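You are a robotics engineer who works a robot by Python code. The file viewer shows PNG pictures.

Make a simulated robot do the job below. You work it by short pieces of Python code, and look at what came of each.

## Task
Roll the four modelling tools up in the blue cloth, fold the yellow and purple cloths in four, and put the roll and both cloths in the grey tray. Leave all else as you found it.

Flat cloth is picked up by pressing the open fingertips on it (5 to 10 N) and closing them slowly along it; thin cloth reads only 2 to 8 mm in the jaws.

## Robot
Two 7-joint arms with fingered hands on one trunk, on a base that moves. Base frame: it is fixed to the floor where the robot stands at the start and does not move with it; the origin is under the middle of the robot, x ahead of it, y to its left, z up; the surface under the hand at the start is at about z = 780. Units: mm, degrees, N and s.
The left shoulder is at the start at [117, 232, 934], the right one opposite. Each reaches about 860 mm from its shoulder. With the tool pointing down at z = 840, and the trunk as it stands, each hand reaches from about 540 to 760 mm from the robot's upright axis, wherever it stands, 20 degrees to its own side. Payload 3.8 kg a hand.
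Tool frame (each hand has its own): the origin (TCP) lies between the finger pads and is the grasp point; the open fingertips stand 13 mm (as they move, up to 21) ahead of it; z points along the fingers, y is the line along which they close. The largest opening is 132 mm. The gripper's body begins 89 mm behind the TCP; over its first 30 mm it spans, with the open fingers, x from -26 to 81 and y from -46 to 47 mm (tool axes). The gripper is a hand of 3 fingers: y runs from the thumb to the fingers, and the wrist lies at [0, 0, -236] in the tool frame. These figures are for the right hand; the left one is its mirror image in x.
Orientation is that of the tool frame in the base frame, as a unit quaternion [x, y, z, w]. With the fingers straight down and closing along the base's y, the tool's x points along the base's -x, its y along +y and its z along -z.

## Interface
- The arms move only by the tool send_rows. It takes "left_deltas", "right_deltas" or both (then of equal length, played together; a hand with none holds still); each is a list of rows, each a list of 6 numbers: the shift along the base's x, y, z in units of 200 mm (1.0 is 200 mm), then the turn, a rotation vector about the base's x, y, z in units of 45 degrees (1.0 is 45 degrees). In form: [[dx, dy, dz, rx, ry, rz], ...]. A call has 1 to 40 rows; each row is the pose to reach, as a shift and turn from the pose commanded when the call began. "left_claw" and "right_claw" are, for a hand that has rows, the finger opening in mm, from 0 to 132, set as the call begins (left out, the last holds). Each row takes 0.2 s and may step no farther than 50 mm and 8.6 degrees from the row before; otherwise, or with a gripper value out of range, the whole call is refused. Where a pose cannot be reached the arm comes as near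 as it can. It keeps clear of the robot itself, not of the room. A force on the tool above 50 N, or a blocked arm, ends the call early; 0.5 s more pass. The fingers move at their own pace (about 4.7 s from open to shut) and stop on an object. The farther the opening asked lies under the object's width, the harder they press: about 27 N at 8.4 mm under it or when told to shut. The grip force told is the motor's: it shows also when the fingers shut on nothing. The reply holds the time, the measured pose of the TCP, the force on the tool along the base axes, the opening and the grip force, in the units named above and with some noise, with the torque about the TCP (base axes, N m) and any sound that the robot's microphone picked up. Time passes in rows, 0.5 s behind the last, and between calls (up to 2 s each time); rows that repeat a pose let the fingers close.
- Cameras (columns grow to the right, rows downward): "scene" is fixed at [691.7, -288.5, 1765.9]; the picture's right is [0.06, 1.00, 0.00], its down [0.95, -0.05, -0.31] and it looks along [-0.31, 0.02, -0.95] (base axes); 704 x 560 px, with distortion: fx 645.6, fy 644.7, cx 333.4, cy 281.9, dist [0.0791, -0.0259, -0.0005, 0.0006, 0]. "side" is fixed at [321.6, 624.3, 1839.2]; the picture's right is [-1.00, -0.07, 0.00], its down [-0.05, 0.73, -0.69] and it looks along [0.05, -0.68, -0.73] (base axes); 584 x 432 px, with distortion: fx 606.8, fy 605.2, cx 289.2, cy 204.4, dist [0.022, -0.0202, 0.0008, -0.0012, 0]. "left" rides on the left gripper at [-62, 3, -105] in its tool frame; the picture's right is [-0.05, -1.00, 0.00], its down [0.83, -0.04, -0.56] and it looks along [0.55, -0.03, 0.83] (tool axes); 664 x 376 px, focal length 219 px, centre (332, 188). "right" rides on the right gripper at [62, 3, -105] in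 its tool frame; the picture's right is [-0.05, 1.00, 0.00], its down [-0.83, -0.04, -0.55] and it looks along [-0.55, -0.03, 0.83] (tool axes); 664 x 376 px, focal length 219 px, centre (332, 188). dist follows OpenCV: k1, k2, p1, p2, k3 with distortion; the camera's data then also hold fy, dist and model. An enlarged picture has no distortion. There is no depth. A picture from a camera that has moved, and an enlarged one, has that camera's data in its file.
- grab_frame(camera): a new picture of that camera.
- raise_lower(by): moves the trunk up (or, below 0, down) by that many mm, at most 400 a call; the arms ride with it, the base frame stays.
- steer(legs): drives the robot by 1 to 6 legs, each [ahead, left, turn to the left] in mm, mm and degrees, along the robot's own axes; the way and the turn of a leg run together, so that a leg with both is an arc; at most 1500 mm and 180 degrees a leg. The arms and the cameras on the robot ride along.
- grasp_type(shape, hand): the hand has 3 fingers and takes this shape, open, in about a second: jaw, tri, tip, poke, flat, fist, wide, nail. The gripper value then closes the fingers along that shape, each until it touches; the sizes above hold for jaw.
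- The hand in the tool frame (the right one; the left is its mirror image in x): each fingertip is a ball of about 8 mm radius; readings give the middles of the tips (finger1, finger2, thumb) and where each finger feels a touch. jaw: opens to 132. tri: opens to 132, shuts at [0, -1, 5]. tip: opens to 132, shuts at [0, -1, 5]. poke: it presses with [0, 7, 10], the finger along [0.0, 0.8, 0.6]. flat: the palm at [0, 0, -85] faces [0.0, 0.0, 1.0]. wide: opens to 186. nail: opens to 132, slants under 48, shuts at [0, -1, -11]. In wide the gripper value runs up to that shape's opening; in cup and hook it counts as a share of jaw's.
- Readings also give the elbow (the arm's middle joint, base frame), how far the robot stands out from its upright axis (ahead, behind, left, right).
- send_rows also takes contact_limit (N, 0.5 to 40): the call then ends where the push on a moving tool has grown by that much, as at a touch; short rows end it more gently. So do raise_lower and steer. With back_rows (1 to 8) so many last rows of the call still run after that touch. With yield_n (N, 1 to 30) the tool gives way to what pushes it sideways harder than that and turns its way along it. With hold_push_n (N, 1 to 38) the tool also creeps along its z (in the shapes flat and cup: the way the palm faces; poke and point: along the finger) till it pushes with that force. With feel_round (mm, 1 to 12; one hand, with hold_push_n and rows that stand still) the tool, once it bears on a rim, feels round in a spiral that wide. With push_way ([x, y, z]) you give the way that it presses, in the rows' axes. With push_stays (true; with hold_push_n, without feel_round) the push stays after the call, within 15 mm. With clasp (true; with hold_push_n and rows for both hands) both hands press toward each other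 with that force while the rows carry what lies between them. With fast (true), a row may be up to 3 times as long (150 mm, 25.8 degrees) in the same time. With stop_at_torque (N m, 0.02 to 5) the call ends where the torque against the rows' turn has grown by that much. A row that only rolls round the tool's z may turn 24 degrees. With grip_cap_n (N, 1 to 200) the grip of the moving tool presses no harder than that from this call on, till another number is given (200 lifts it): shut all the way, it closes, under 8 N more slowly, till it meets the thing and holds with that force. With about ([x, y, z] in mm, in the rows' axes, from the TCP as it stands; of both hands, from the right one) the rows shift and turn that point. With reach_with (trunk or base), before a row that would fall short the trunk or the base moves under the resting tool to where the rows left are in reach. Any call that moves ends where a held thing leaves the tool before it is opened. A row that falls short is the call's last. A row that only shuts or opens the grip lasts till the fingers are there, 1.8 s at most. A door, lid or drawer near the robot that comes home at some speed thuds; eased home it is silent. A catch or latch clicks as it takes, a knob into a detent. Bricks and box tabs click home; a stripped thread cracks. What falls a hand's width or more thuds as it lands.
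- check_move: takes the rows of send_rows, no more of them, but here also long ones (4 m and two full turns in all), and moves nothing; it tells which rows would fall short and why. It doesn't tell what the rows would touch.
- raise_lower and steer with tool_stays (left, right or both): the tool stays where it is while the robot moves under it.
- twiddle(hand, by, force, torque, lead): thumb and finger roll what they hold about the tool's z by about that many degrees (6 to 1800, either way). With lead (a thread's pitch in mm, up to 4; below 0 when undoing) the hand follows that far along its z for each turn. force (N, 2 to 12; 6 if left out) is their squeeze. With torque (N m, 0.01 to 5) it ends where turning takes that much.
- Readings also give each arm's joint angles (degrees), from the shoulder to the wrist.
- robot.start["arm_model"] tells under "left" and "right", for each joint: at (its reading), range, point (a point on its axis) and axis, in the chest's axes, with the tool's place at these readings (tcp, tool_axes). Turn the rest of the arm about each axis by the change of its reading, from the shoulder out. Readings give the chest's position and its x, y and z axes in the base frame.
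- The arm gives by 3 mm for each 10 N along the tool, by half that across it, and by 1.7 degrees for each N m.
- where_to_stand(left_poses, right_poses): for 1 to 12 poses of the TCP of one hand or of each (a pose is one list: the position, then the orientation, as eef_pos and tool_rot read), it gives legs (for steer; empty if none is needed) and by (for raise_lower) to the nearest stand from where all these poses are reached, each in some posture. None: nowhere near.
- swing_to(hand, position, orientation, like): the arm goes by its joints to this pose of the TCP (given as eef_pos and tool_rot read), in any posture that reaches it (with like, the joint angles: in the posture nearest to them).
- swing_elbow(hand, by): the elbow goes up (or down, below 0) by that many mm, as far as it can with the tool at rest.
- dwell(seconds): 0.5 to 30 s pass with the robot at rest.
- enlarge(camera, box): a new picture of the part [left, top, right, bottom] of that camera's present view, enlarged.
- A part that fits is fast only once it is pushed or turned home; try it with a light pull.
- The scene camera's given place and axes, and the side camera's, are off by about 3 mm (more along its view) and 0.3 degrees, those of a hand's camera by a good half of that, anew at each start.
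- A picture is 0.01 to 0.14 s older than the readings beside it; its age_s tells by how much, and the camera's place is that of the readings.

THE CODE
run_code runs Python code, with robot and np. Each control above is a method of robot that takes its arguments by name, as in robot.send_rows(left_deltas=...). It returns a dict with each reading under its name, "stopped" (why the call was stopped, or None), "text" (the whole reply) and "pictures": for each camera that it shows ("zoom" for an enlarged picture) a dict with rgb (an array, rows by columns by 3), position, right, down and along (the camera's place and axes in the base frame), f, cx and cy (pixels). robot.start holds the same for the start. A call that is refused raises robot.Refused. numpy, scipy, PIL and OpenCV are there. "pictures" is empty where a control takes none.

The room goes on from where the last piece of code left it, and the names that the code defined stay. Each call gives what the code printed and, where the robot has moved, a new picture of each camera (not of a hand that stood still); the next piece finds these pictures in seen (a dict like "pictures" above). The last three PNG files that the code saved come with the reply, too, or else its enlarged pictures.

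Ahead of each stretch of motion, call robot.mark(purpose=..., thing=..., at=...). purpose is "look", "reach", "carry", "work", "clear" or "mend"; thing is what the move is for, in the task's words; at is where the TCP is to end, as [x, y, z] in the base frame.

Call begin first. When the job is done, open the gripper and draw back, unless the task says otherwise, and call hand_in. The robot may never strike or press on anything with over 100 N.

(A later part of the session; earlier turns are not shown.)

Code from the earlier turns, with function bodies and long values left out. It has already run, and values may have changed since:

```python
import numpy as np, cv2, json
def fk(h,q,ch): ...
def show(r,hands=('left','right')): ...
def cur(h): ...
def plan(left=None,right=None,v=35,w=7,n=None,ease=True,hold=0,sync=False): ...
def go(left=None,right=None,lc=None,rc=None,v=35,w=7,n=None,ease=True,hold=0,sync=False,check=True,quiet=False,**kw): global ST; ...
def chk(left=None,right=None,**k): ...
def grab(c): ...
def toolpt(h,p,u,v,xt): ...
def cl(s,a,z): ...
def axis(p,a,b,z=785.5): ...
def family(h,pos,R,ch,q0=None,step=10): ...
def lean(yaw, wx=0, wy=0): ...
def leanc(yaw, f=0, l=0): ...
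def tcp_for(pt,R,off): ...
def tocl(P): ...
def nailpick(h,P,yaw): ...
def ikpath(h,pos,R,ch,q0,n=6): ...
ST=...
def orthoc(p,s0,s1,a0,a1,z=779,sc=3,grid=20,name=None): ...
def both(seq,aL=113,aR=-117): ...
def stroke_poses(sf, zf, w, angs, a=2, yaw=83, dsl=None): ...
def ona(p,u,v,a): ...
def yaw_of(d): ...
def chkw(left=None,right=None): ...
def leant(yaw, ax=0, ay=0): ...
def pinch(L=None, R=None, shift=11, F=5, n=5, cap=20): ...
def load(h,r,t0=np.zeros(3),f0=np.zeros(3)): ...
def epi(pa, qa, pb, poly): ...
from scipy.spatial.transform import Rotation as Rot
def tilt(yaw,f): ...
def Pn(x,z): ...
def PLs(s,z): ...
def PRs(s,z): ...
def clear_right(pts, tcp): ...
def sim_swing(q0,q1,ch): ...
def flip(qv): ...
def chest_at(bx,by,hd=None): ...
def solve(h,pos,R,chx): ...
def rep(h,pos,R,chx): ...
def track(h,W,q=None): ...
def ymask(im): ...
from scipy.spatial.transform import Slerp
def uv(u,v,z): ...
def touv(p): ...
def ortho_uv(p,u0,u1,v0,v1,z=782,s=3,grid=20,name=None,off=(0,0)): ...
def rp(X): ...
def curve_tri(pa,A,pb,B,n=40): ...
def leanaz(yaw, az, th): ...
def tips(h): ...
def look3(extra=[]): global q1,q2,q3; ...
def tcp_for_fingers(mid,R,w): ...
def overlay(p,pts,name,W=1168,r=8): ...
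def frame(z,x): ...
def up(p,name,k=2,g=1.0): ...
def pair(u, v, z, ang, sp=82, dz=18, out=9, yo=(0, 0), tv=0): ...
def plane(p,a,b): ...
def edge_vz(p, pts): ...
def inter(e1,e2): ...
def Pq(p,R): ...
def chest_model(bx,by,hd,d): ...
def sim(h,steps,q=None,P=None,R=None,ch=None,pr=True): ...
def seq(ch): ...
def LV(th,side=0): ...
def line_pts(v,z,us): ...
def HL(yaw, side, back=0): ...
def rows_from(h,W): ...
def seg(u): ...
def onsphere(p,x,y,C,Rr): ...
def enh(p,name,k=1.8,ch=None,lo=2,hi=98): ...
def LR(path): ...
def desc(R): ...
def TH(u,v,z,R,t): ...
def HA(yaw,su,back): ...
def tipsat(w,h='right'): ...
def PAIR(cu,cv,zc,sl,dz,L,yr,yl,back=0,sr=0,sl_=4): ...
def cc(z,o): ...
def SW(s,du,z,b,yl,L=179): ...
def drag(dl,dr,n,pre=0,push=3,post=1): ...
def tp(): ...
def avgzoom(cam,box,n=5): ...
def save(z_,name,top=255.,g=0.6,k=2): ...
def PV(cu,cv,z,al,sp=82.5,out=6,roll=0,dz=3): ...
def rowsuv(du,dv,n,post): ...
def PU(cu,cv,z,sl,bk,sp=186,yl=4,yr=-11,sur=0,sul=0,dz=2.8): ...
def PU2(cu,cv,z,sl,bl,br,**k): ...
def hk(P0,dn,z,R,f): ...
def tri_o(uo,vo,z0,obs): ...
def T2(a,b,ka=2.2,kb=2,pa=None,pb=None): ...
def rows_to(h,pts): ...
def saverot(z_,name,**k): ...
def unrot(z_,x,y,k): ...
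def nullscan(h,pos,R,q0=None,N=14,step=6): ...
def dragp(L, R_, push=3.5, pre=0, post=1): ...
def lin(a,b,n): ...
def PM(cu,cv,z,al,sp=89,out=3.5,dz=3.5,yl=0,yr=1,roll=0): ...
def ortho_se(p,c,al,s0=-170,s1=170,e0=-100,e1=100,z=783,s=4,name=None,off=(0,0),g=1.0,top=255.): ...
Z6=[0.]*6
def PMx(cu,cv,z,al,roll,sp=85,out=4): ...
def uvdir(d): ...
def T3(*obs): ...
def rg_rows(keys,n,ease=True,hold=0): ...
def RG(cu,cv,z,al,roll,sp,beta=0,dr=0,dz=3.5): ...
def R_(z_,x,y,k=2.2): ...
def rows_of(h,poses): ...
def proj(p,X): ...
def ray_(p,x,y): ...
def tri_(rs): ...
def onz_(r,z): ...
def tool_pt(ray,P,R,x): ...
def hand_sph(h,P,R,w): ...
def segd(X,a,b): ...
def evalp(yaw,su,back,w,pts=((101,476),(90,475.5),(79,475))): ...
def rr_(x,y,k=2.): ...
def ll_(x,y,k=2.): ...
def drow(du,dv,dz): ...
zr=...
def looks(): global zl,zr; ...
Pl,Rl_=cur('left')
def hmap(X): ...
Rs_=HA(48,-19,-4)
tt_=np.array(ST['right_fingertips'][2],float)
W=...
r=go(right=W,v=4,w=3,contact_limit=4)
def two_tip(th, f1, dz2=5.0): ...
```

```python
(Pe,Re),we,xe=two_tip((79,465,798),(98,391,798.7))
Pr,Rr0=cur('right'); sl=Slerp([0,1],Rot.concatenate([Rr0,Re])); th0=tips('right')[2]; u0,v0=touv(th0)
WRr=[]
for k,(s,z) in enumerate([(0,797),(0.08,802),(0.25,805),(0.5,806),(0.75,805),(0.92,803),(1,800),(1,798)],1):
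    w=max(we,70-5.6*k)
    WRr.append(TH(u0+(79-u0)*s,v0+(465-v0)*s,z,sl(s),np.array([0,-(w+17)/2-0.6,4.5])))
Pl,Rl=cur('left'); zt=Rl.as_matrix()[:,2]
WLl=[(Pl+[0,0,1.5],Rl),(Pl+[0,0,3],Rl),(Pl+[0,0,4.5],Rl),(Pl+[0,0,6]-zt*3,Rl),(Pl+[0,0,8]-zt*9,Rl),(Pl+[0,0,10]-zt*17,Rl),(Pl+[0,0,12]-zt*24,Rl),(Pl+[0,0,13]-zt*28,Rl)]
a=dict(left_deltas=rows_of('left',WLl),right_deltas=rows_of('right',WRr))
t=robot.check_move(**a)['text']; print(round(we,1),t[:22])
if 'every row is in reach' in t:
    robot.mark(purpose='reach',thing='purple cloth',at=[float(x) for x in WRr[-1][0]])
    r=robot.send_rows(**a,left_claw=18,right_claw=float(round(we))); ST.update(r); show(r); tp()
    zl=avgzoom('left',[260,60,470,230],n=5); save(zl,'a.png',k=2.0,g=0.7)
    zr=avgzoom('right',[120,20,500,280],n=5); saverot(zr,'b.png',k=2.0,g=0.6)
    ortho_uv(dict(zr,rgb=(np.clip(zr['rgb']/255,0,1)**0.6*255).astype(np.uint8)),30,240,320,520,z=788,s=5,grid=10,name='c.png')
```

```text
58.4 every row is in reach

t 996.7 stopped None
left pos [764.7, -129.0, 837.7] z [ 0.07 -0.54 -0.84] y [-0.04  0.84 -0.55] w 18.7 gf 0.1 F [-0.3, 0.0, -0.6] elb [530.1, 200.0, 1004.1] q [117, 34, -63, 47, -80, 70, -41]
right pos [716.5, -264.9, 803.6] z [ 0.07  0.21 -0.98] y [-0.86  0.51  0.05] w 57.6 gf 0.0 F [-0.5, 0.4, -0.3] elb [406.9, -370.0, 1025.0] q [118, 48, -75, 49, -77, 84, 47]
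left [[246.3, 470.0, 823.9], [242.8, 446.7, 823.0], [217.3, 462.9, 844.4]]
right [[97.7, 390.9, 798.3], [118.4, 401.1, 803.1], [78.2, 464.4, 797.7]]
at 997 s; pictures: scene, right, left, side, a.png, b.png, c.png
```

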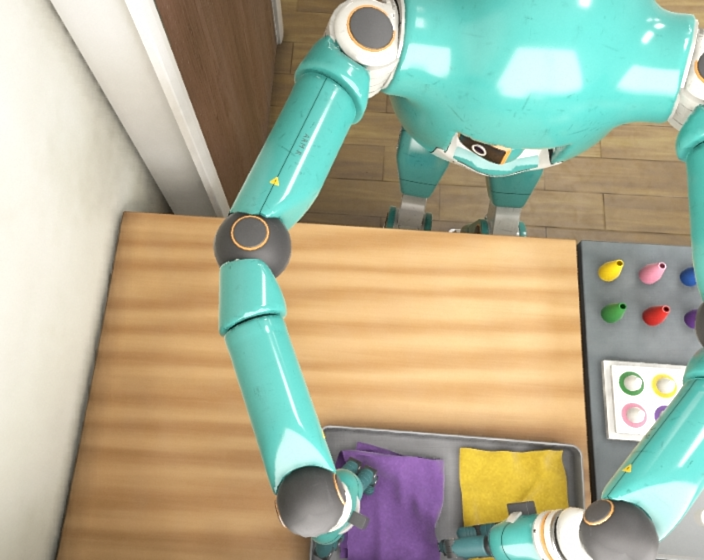

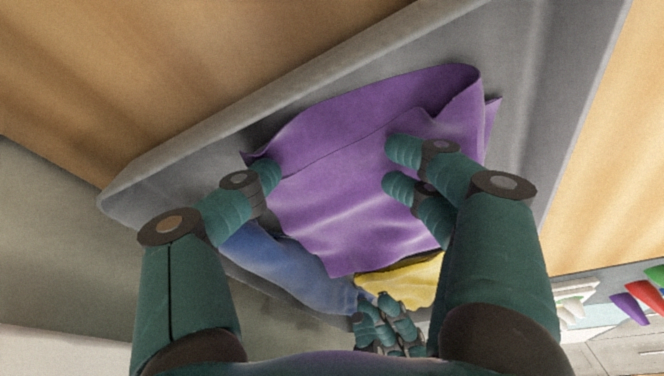

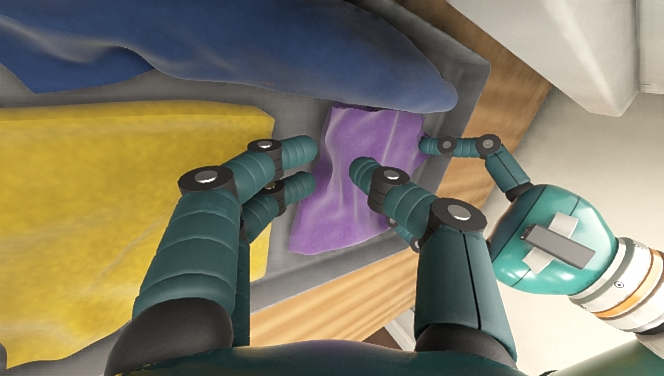

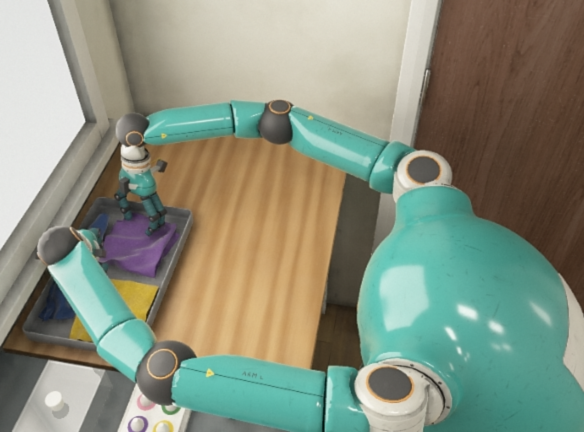

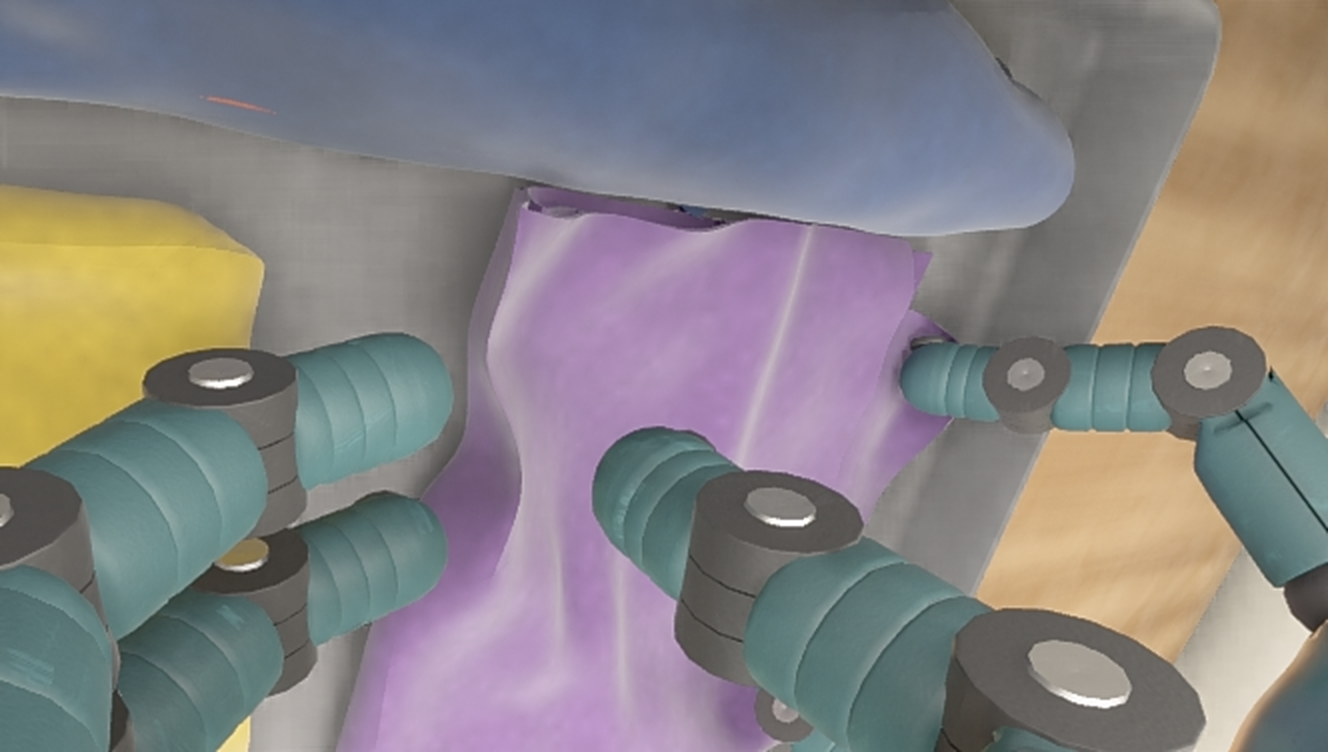

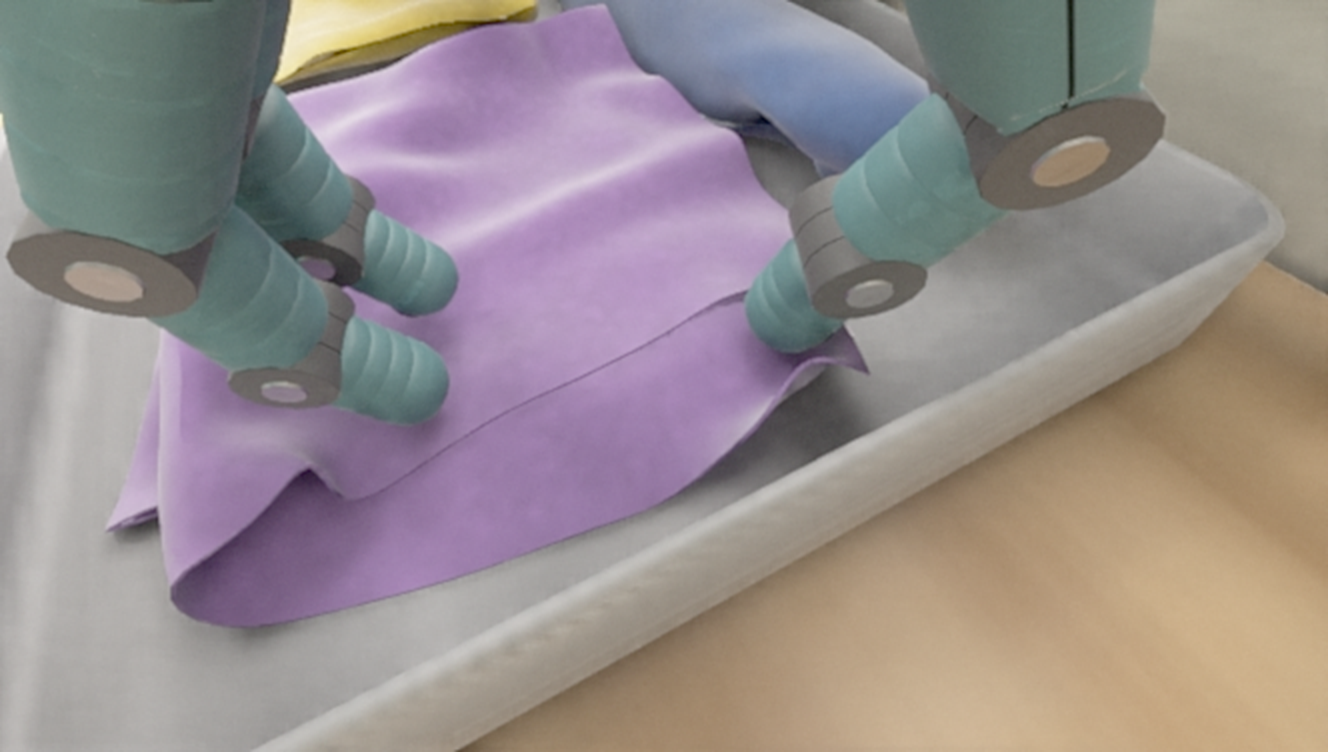

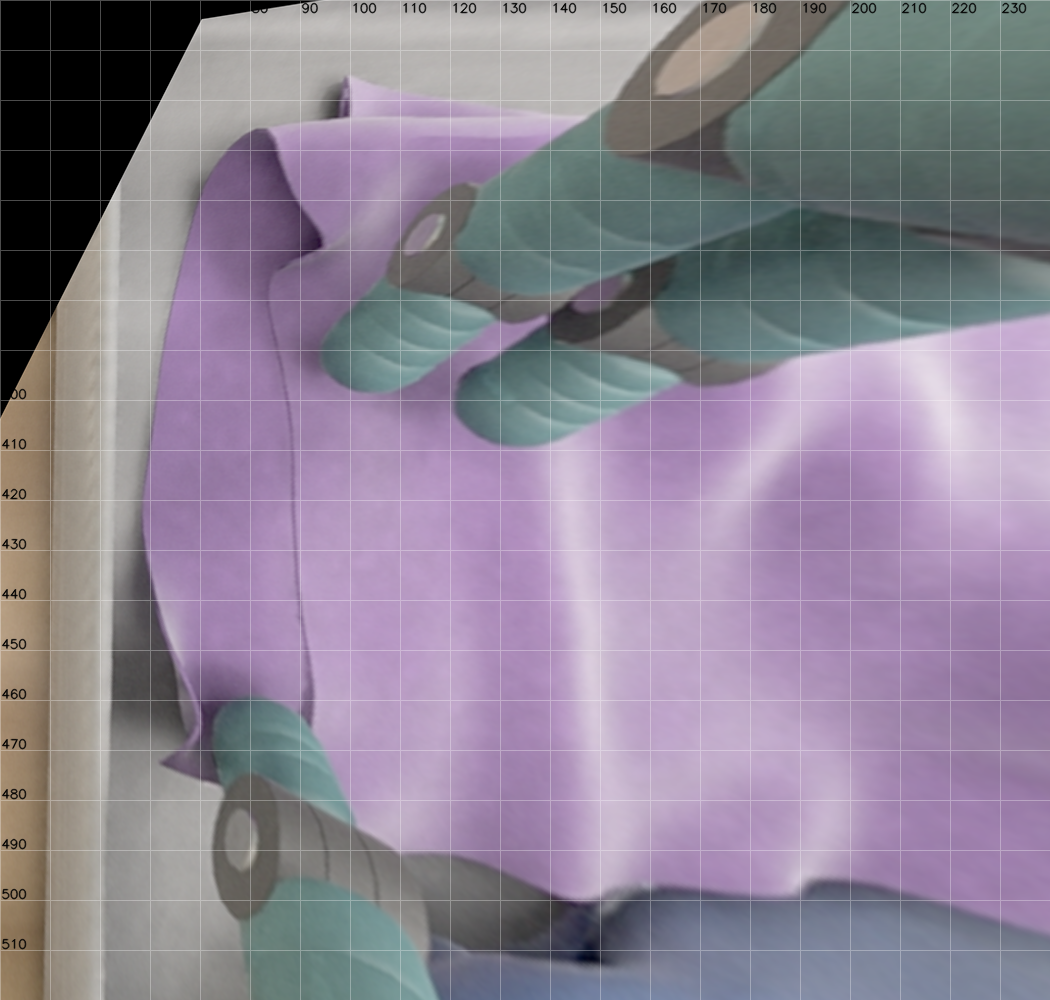

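```python
robot.mark(purpose='work',thing='purple cloth',at=[float(x) for x in cur('right')[0]+[0,0,-4]])
r=robot.send_rows(right_deltas=[Z6]*5,hold_push_n=5.5,push_way=[0,0,-1]); ST.update(r); show(r,['right']); tp()
print([l for l in r['text'].split('\n') if 'touch' in l])
```

```text
t 997.8 stopped None
right pos [716.1, -264.3, 800.0] z [ 0.07  0.21 -0.98] y [-0.86  0.51  0.05] w 57.6 gf 0.3 F [-0.5, -0.3, 5.4] elb [407.0, -369.0, 1023.0] q [118, 48, -75, 49, -77, 84, 47]
left [[246.3, 469.7, 823.6], [242.9, 446.3, 822.7], [217.3, 462.5, 844.1]]
right [[98.3, 391.8, 794.3], [119.0, 400.6, 799.6], [78.8, 463.9, 794.0]]
[]
at 998 s; pictures: scene, right, side
```

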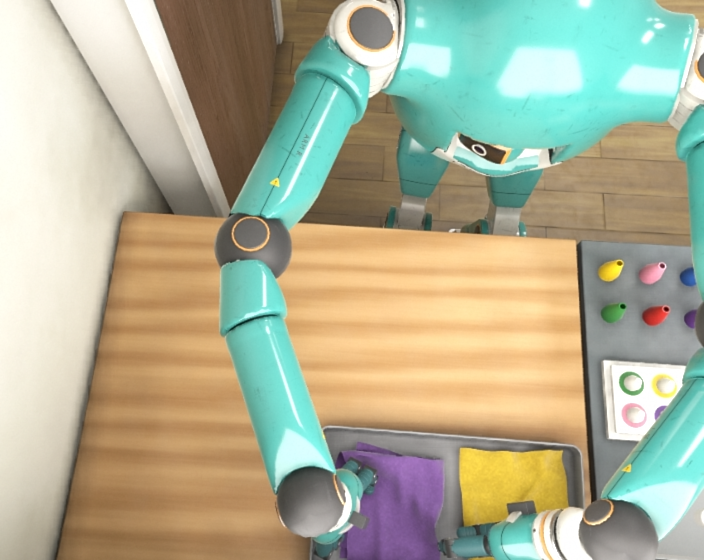

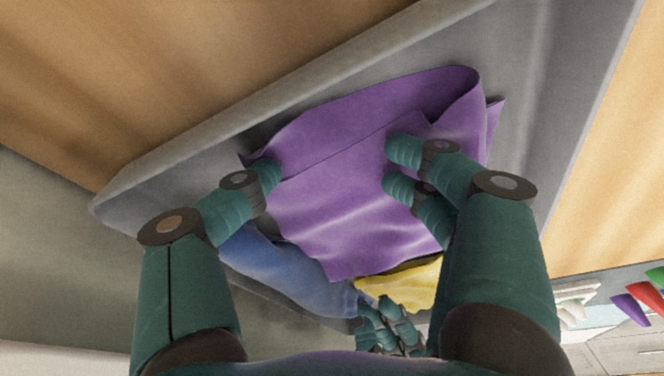

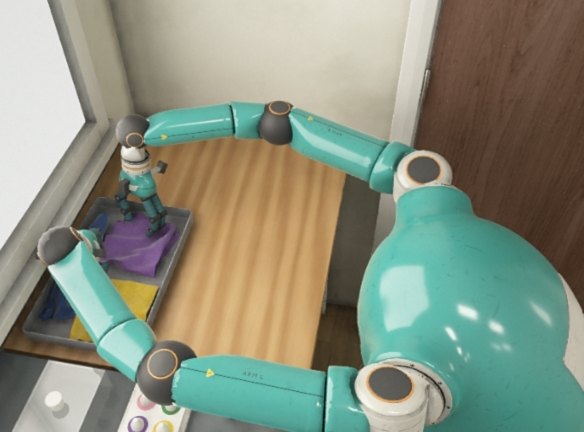

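```python
print(r['text'])
P,R=cur('right'); F=np.array(r['right_wrist_force'])-[-0.5,0.4,-0.3]
tq=np.array(r.get('right_wrist_torque',r.get('right_torque',[0,0,0])))
T=tips('right'); A=np.array([np.cross((t-P)/1000,[0,0,1])[:2].tolist()+[1] for t in (T[0],T[2])]).T
print(np.linalg.lstsq(A*np.array([[50],[50],[1]]),np.r_[tq[:2]*50,F[2]],rcond=None)[0])
```

```text
t: 997.8
left_eef_pos: [764.3, -128.9, 837.4]
left_tool_rot: [-0.028, 0.958, -0.284, 0.025]
left_wrist_force: [0.1, -0.1, -0.7]
left_mean force: [-0.19, -0.02, -0.67]
left_torque: [-0.04, 0.01, -0.03]
left_gripper_width: 18.7
left_grasp_force: 0.1
left_shape: jaw
left_fingertips: [[-11.6, 16.8, 6.0], [12.0, 17.8, 5.5], [0.3, -17.3, 3.3]]
left_joint angles: [116.8, 34.3, -62.9, 46.8, -79.7, 70.0, -40.9]
left_elbow: [530.1, 200.0, 1004.1]
right_eef_pos: [716.1, -264.3, 800.0]
right_tool_rot: [-0.491, 0.864, 0.075, 0.081]
right_wrist_force: [-0.5, -0.3, 5.4]
right_mean force: [-0.75, 0.14, 2.59]
right_torque: [0.0, 0.11, 0.0]
right_gripper_width: 57.6
right_grasp_force: 0.3
right_shape: jaw
right_fingertips: [[11.3, 35.6, 5.2], [-11.8, 36.0, 4.8], [0.1, -38.3, 4.2]]
right_joint angles: [117.6, 48.1, -75.3, 49.2, -77.1, 84.1, 46.8]
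right_elbow: [407.0, -369.0, 1023.0]
right joints allow a turn about the tool's z of: [130.0, -220.0]
trunk travel left (down, up): [-303.0, 178.0]
robot x, y, heading: [63.6, 29.9, -11.0]
stands out: [780.0, 290.0, 330.0, 390.0]
chest position: [117.7, 19.2, 1005.6]
chest axes: [[0.8306, -0.1593, -0.5335], [0.1883, 0.9821, -0.0001], [0.524, -0.1004, 0.8458]]
stops so far: 2
[4.32599713 1.53994905]
at 998 s; pictures: none, as the robot has not moved
```

```python
T=tips('right'); th=np.r_[touv(T[2]),T[2][2]]; f1=np.r_[touv(T[0]),T[0][2]]
(P0_,R0_),w0,x0=two_tip(th,f1)
P,R=cur('right'); poses=[]
for dv in (5.6,11.2,16.8,18.5,18.5,18.5):
    (Pk,Rk),wk,xk=two_tip(th+[0,0,-0.6],f1+[-0.05*dv,-dv,0.3]); poses.append((P+(Pk-P0_),Rk*R0_.inv()*R))
print(round(w0,1),round(wk,1),x0.round(1),xk.round(1))
rows=rows_of('right',poses); t=robot.check_move(right_deltas=rows)['text']; print(t[:22])
if 'every row is in reach' in t:
    robot.mark(purpose='work',thing='purple cloth',at=[float(x) for x in poses[-1][0]])
    r=robot.send_rows(right_deltas=rows,right_claw=float(round(58+wk-w0))); ST.update(r); show(r,['right']); tp(); print(r['right_torque'])
    def looks2():
        global zl,zr
        zl=avgzoom('left',[260,60,470,230],n=5); save(zl,'a.png',k=2.0,g=0.7)
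        zr=avgzoom('right',[140,20,540,290],n=5); saverot(zr,'b.png',k=2.0,g=0.6)
        ortho_uv(dict(zr,rgb=(np.clip(zr['rgb']/255,0,1)**0.6*255).astype(np.uint8)),30,240,320,520,z=788,s=5,grid=10,name='c.png')
    looks2()
```

```text
56.7 74.7 [ 58.5 -12.    2.6] [ 63.8 -12.2   1.4]
every row is in reach

t 999.5 stopped None
right pos [706.2, -263.1, 799.1] z [ 0.04  0.21 -0.98] y [-0.91  0.42  0.06] w 56.2 gf 2.8 F [-1.5, 0.7, 4.7] elb [404.9, -373.0, 1022.9] q [117, 49, -75, 51, -77, 86, 42]
left [[246.4, 469.6, 823.8], [243.0, 446.3, 822.9], [217.4, 462.5, 844.3]]
right [[96.9, 374.0, 794.7], [115.7, 390.0, 799.2], [84.7, 449.4, 794.1]]
[0.02, 0.13, -0.04]
at 1000 s; pictures: scene, right, side, a.png, b.png, c.png
```

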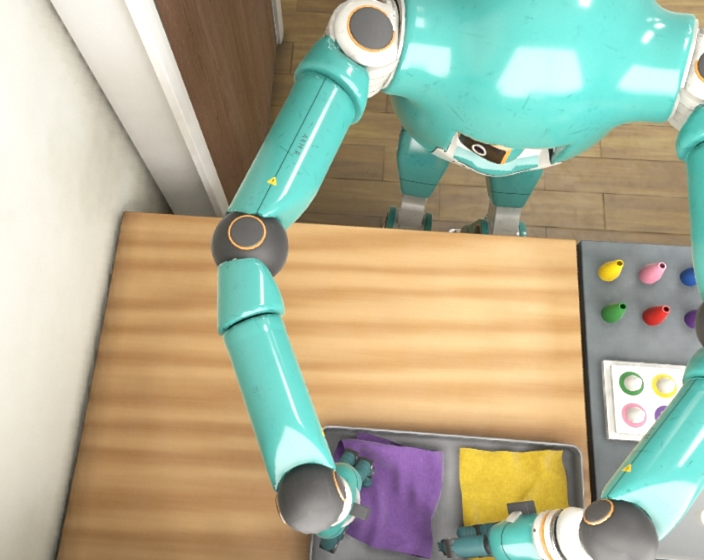

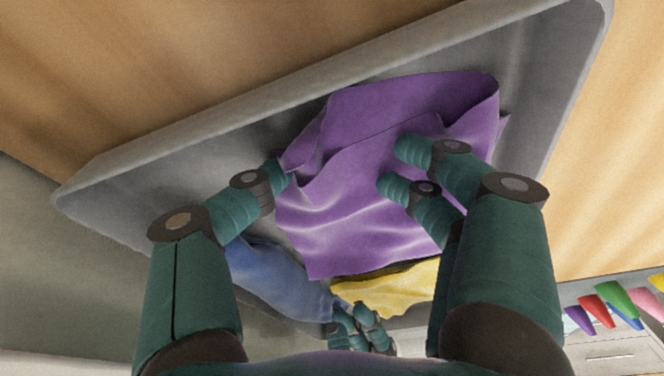

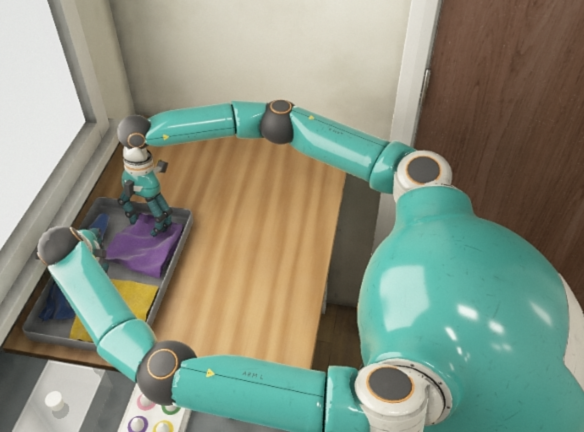

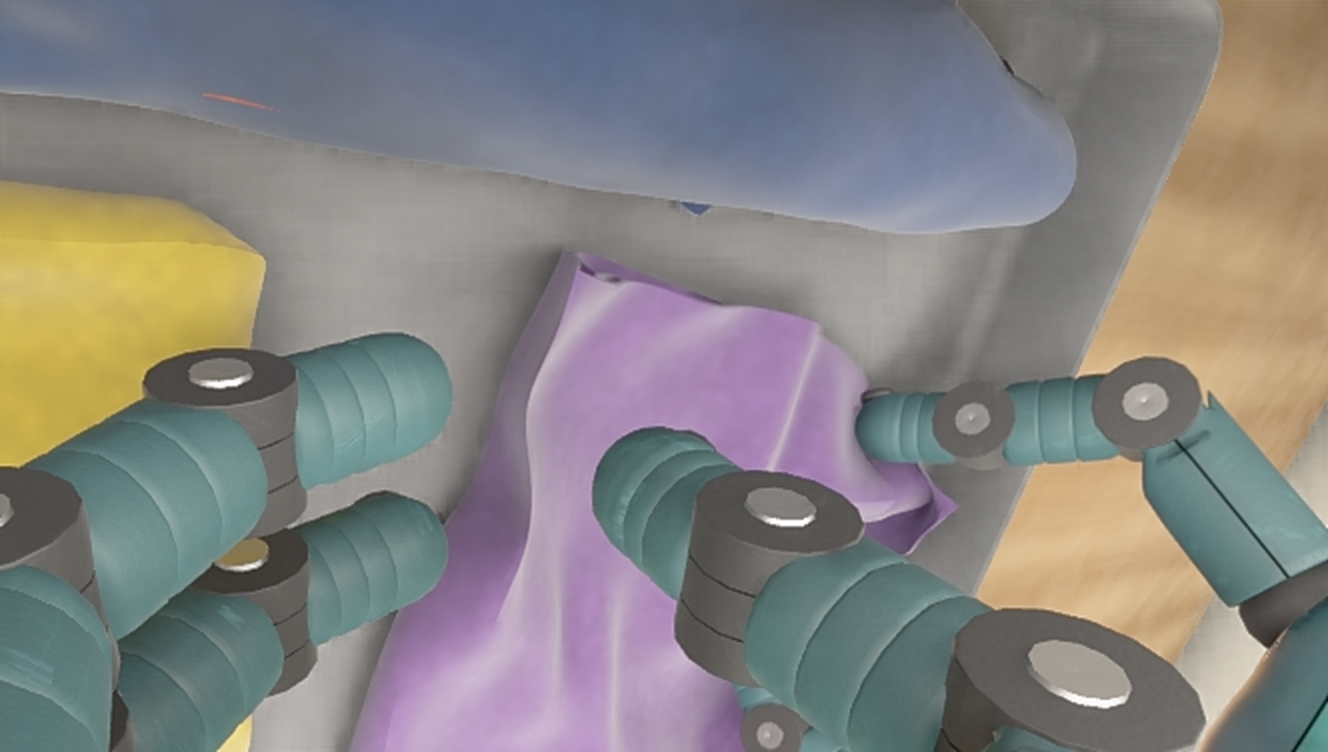

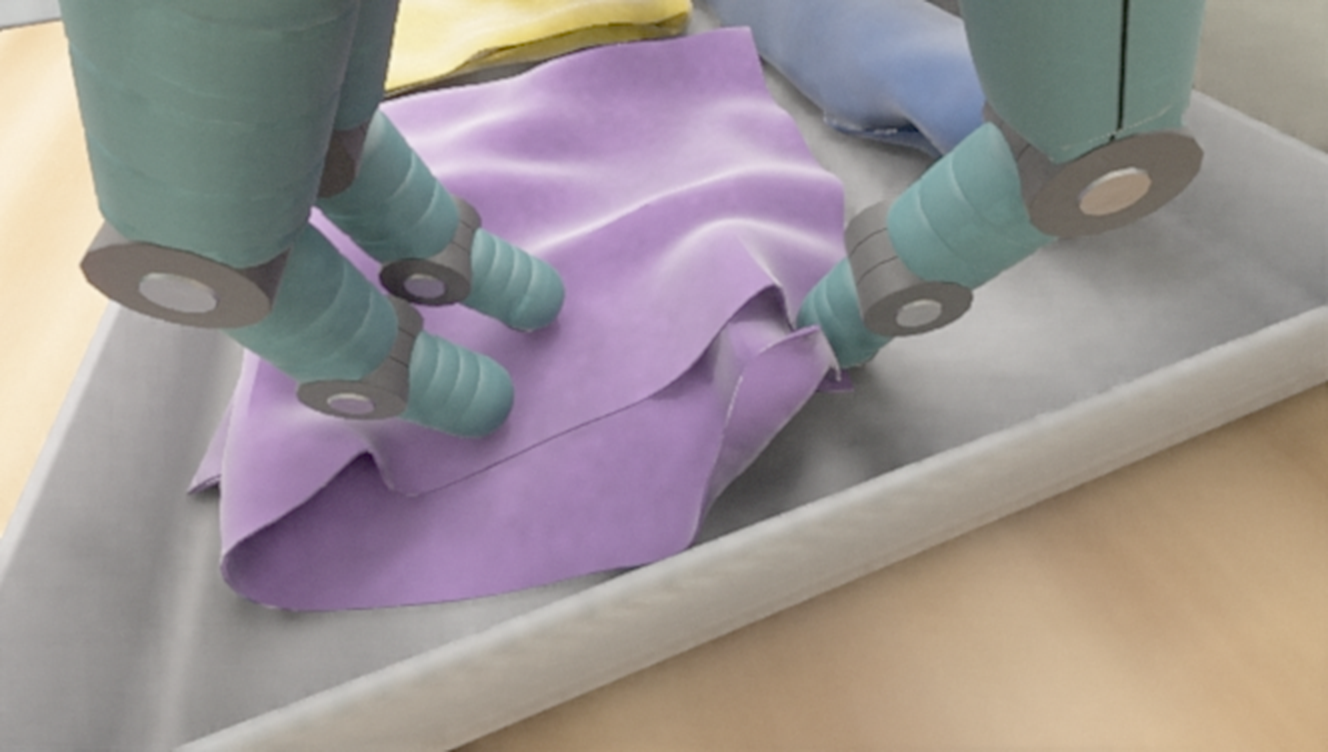

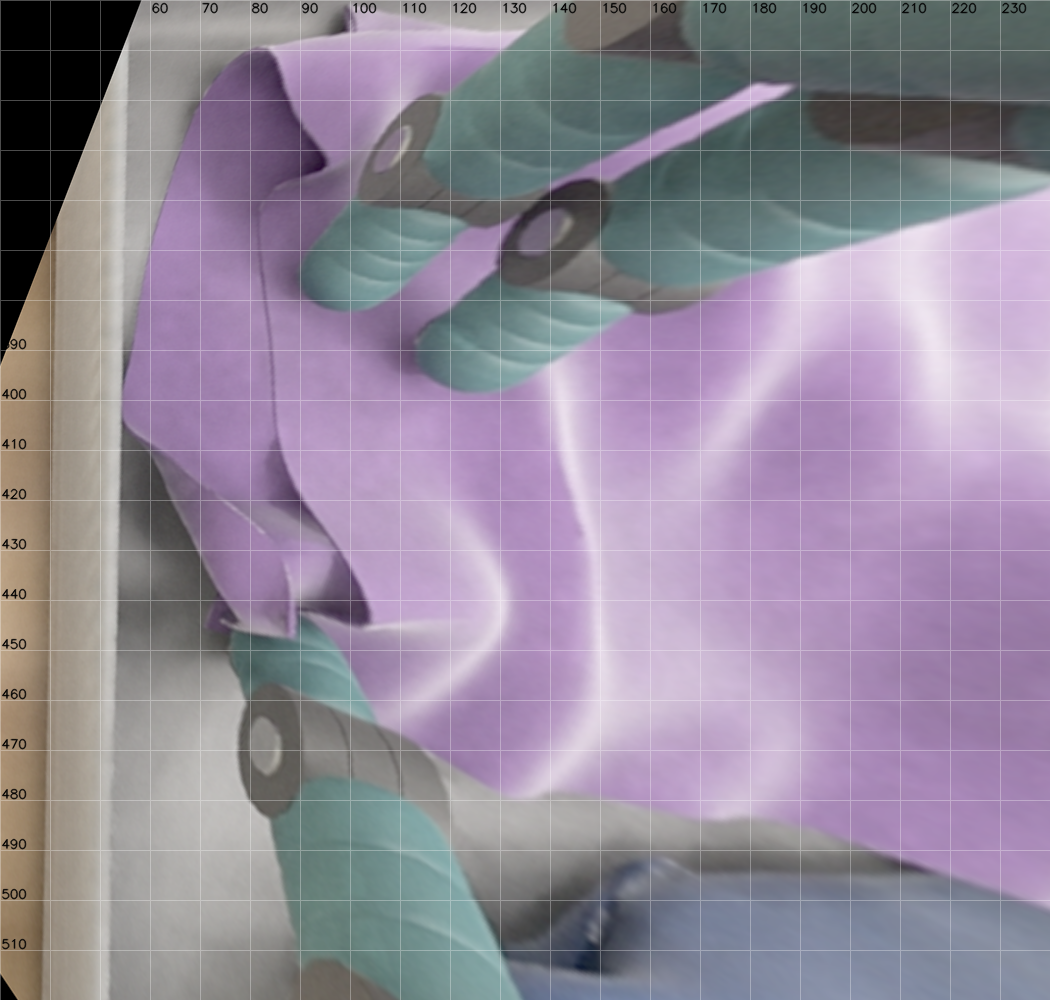

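```python
print(r['text'][r['text'].find('right_eef'):][:700])
zr5=avgzoom('right',[230,90,350,210],n=8); saverot(zr5,'a.png',k=2.0,g=0.55)
zs=avgzoom('scene',[305,415,475,560]); save(zs,'b.png',k=1.6,g=0.8)
zd=avgzoom('side',[90,195,200,290],n=6); save(zd,'c.png',k=2.0,g=0.6)
```

```text
right_eef_pos: [706.2, -263.1, 799.1]
right_tool_rot: [-0.533, 0.839, 0.08, 0.073]
right_wrist_force: [-1.5, 0.7, 4.7]
right_mean force: [-1.0, 0.5, 5.01]
right_torque: [0.02, 0.13, -0.04]
right_gripper_width: 56.2
right_grasp_force: 2.8
right_shape: jaw
right_fingertips: [[11.3, 43.5, 4.6], [-12.1, 34.2, 4.5], [-0.6, -32.0, 3.4]]
right_joint angles: [117.3, 48.9, -75.1, 50.9, -76.7, 85.5, 42.1]
right_elbow: [404.9, -373.0, 1022.9]
right joints allow a turn about the tool's z of: [130.0, -210.0]
trunk travel left (down, up): [-303.0, 178.0]
robot x, y, heading: [63.6, 30.0, -11.0]
stands out: [780.0, 290.0, 330.0, 400.0]
chest position: [117.6, 19.3, 1005.6]
chest axes: [[0.8307, -0.1593, -0
at 1000 s; pictures: a.png, b.png, c.png
```

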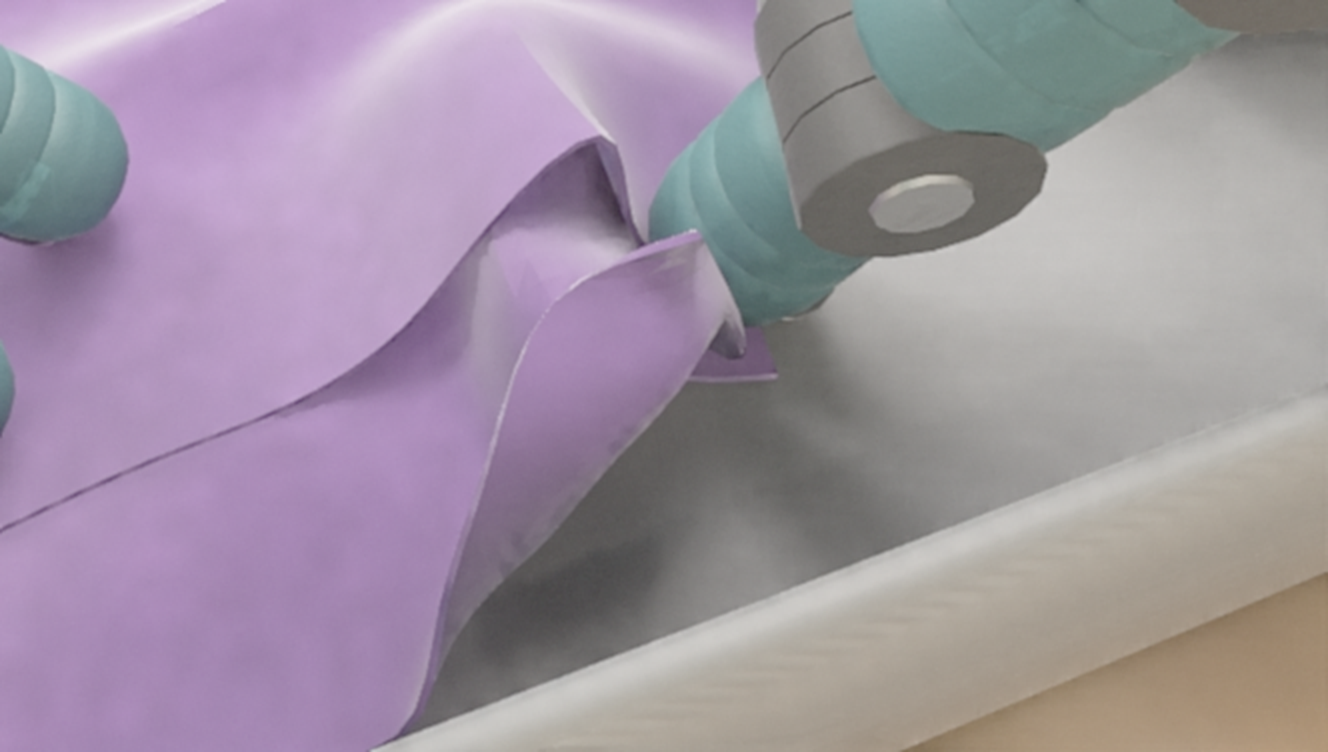

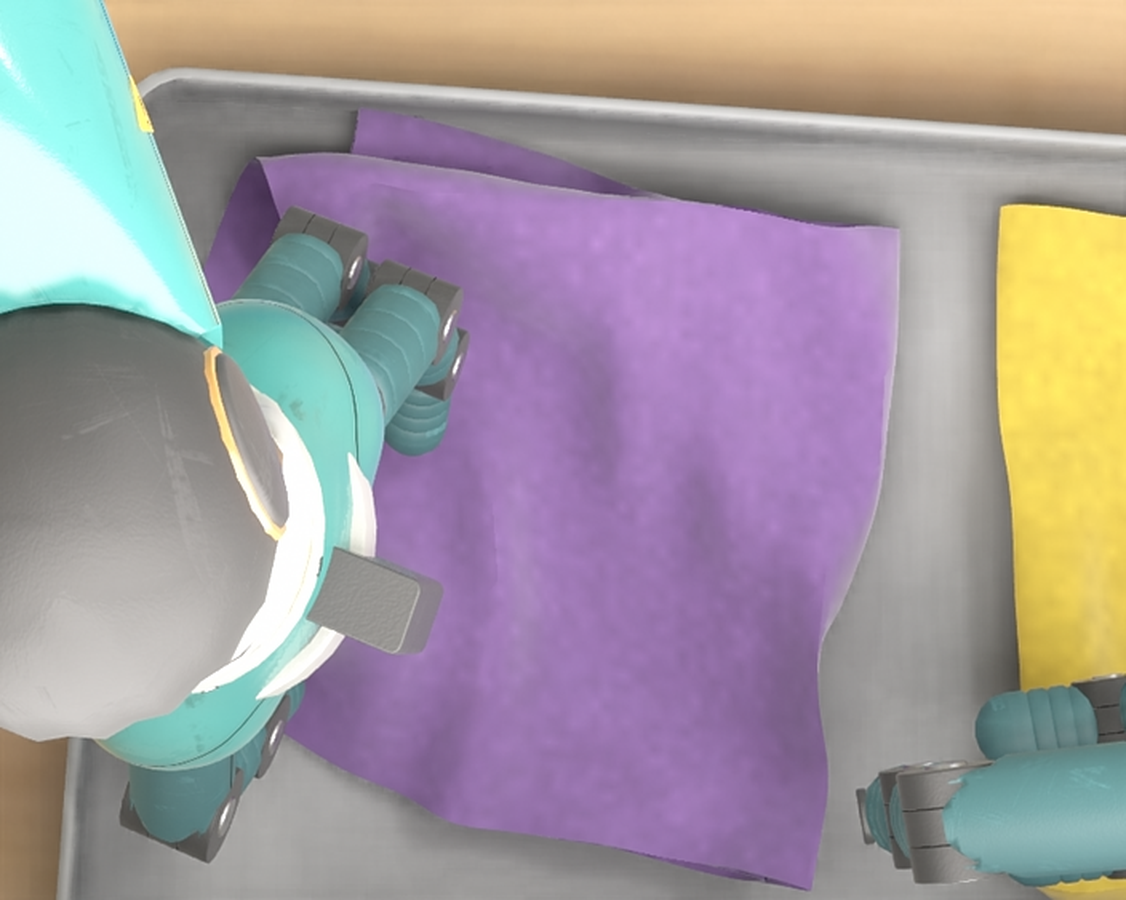

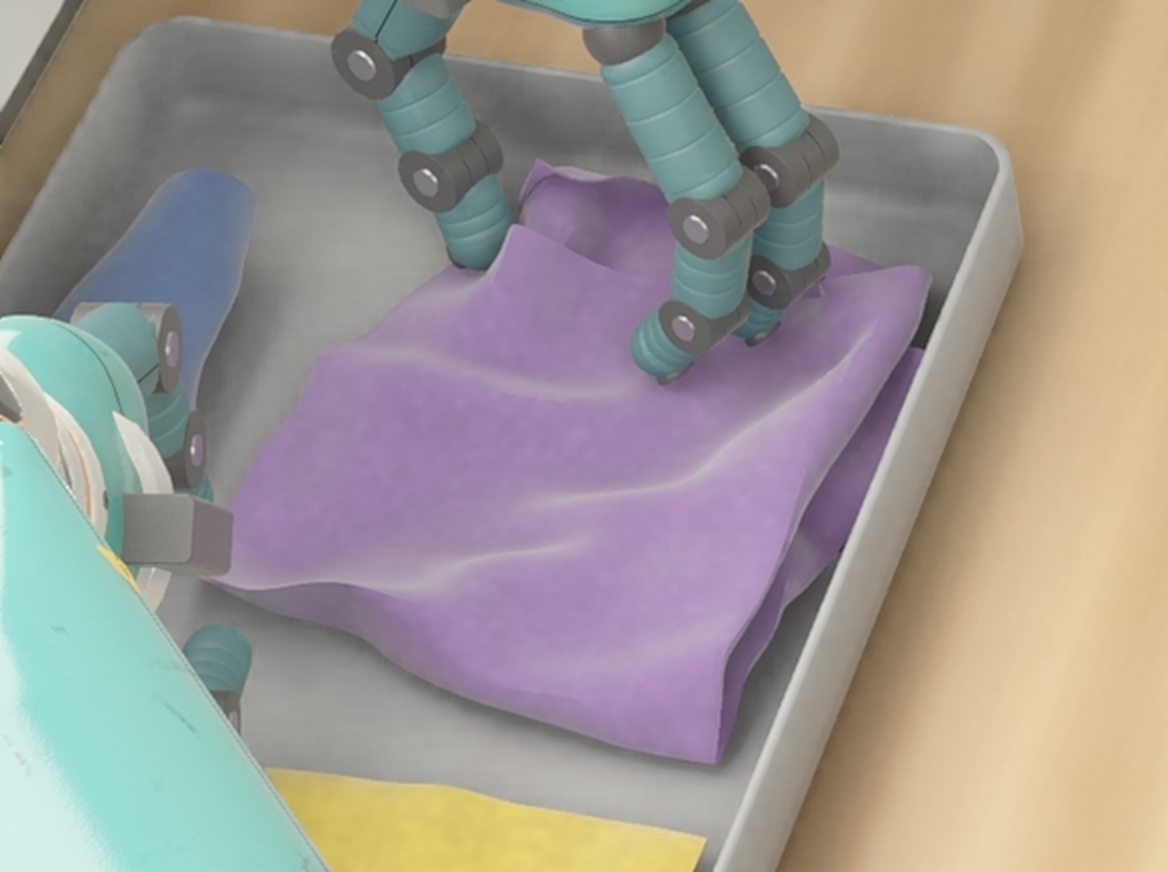

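```python
rows=[drow(0,0.5,2),drow(0,1.5,5),drow(0,2.5,10),drow(0,3,17),drow(0,2,25),drow(0,0,32),drow(0,-2,36)]
robot.mark(purpose='mend',thing='purple cloth',at=[float(x) for x in cur('right')[0]+[0,0,36]])
r=robot.send_rows(right_deltas=rows,right_claw=76); ST.update(r); show(r,['right']); tp(); print(r['right_fingertips'])
zl=avgzoom('left',[260,60,470,230],n=5); save(zl,'a.png',k=2.0,g=0.7)
zr=avgzoom('right',[160,70,500,290],n=5); saverot(zr,'b.png',k=2.0,g=0.6)
ortho_uv(dict(zr,rgb=(np.clip(zr['rgb']/255,0,1)**0.6*255).astype(np.uint8)),30,240,310,510,z=788,s=5,grid=10,name='c.png');
```

```text
t 1001.5 stopped None
right pos [705.3, -263.4, 832.3] z [ 0.04  0.21 -0.98] y [-0.91  0.42  0.05] w 74.9 gf 0.1 F [-0.6, 0.1, -0.5] elb [403.1, -375.0, 1039.0] q [120, 50, -74, 51, -76, 88, 43]
left [[246.2, 469.9, 823.6], [242.8, 446.6, 822.7], [217.2, 462.8, 844.1]]
right [[96.6, 370.8, 827.4], [118.5, 378.2, 832.3], [79.7, 462.7, 826.0]]
[[11.8, 45.8, 4.8], [-11.8, 45.6, 4.8], [-0.3, -46.9, 4.2]]
at 1002 s; pictures: scene, right, side, a.png, b.png, c.png
```

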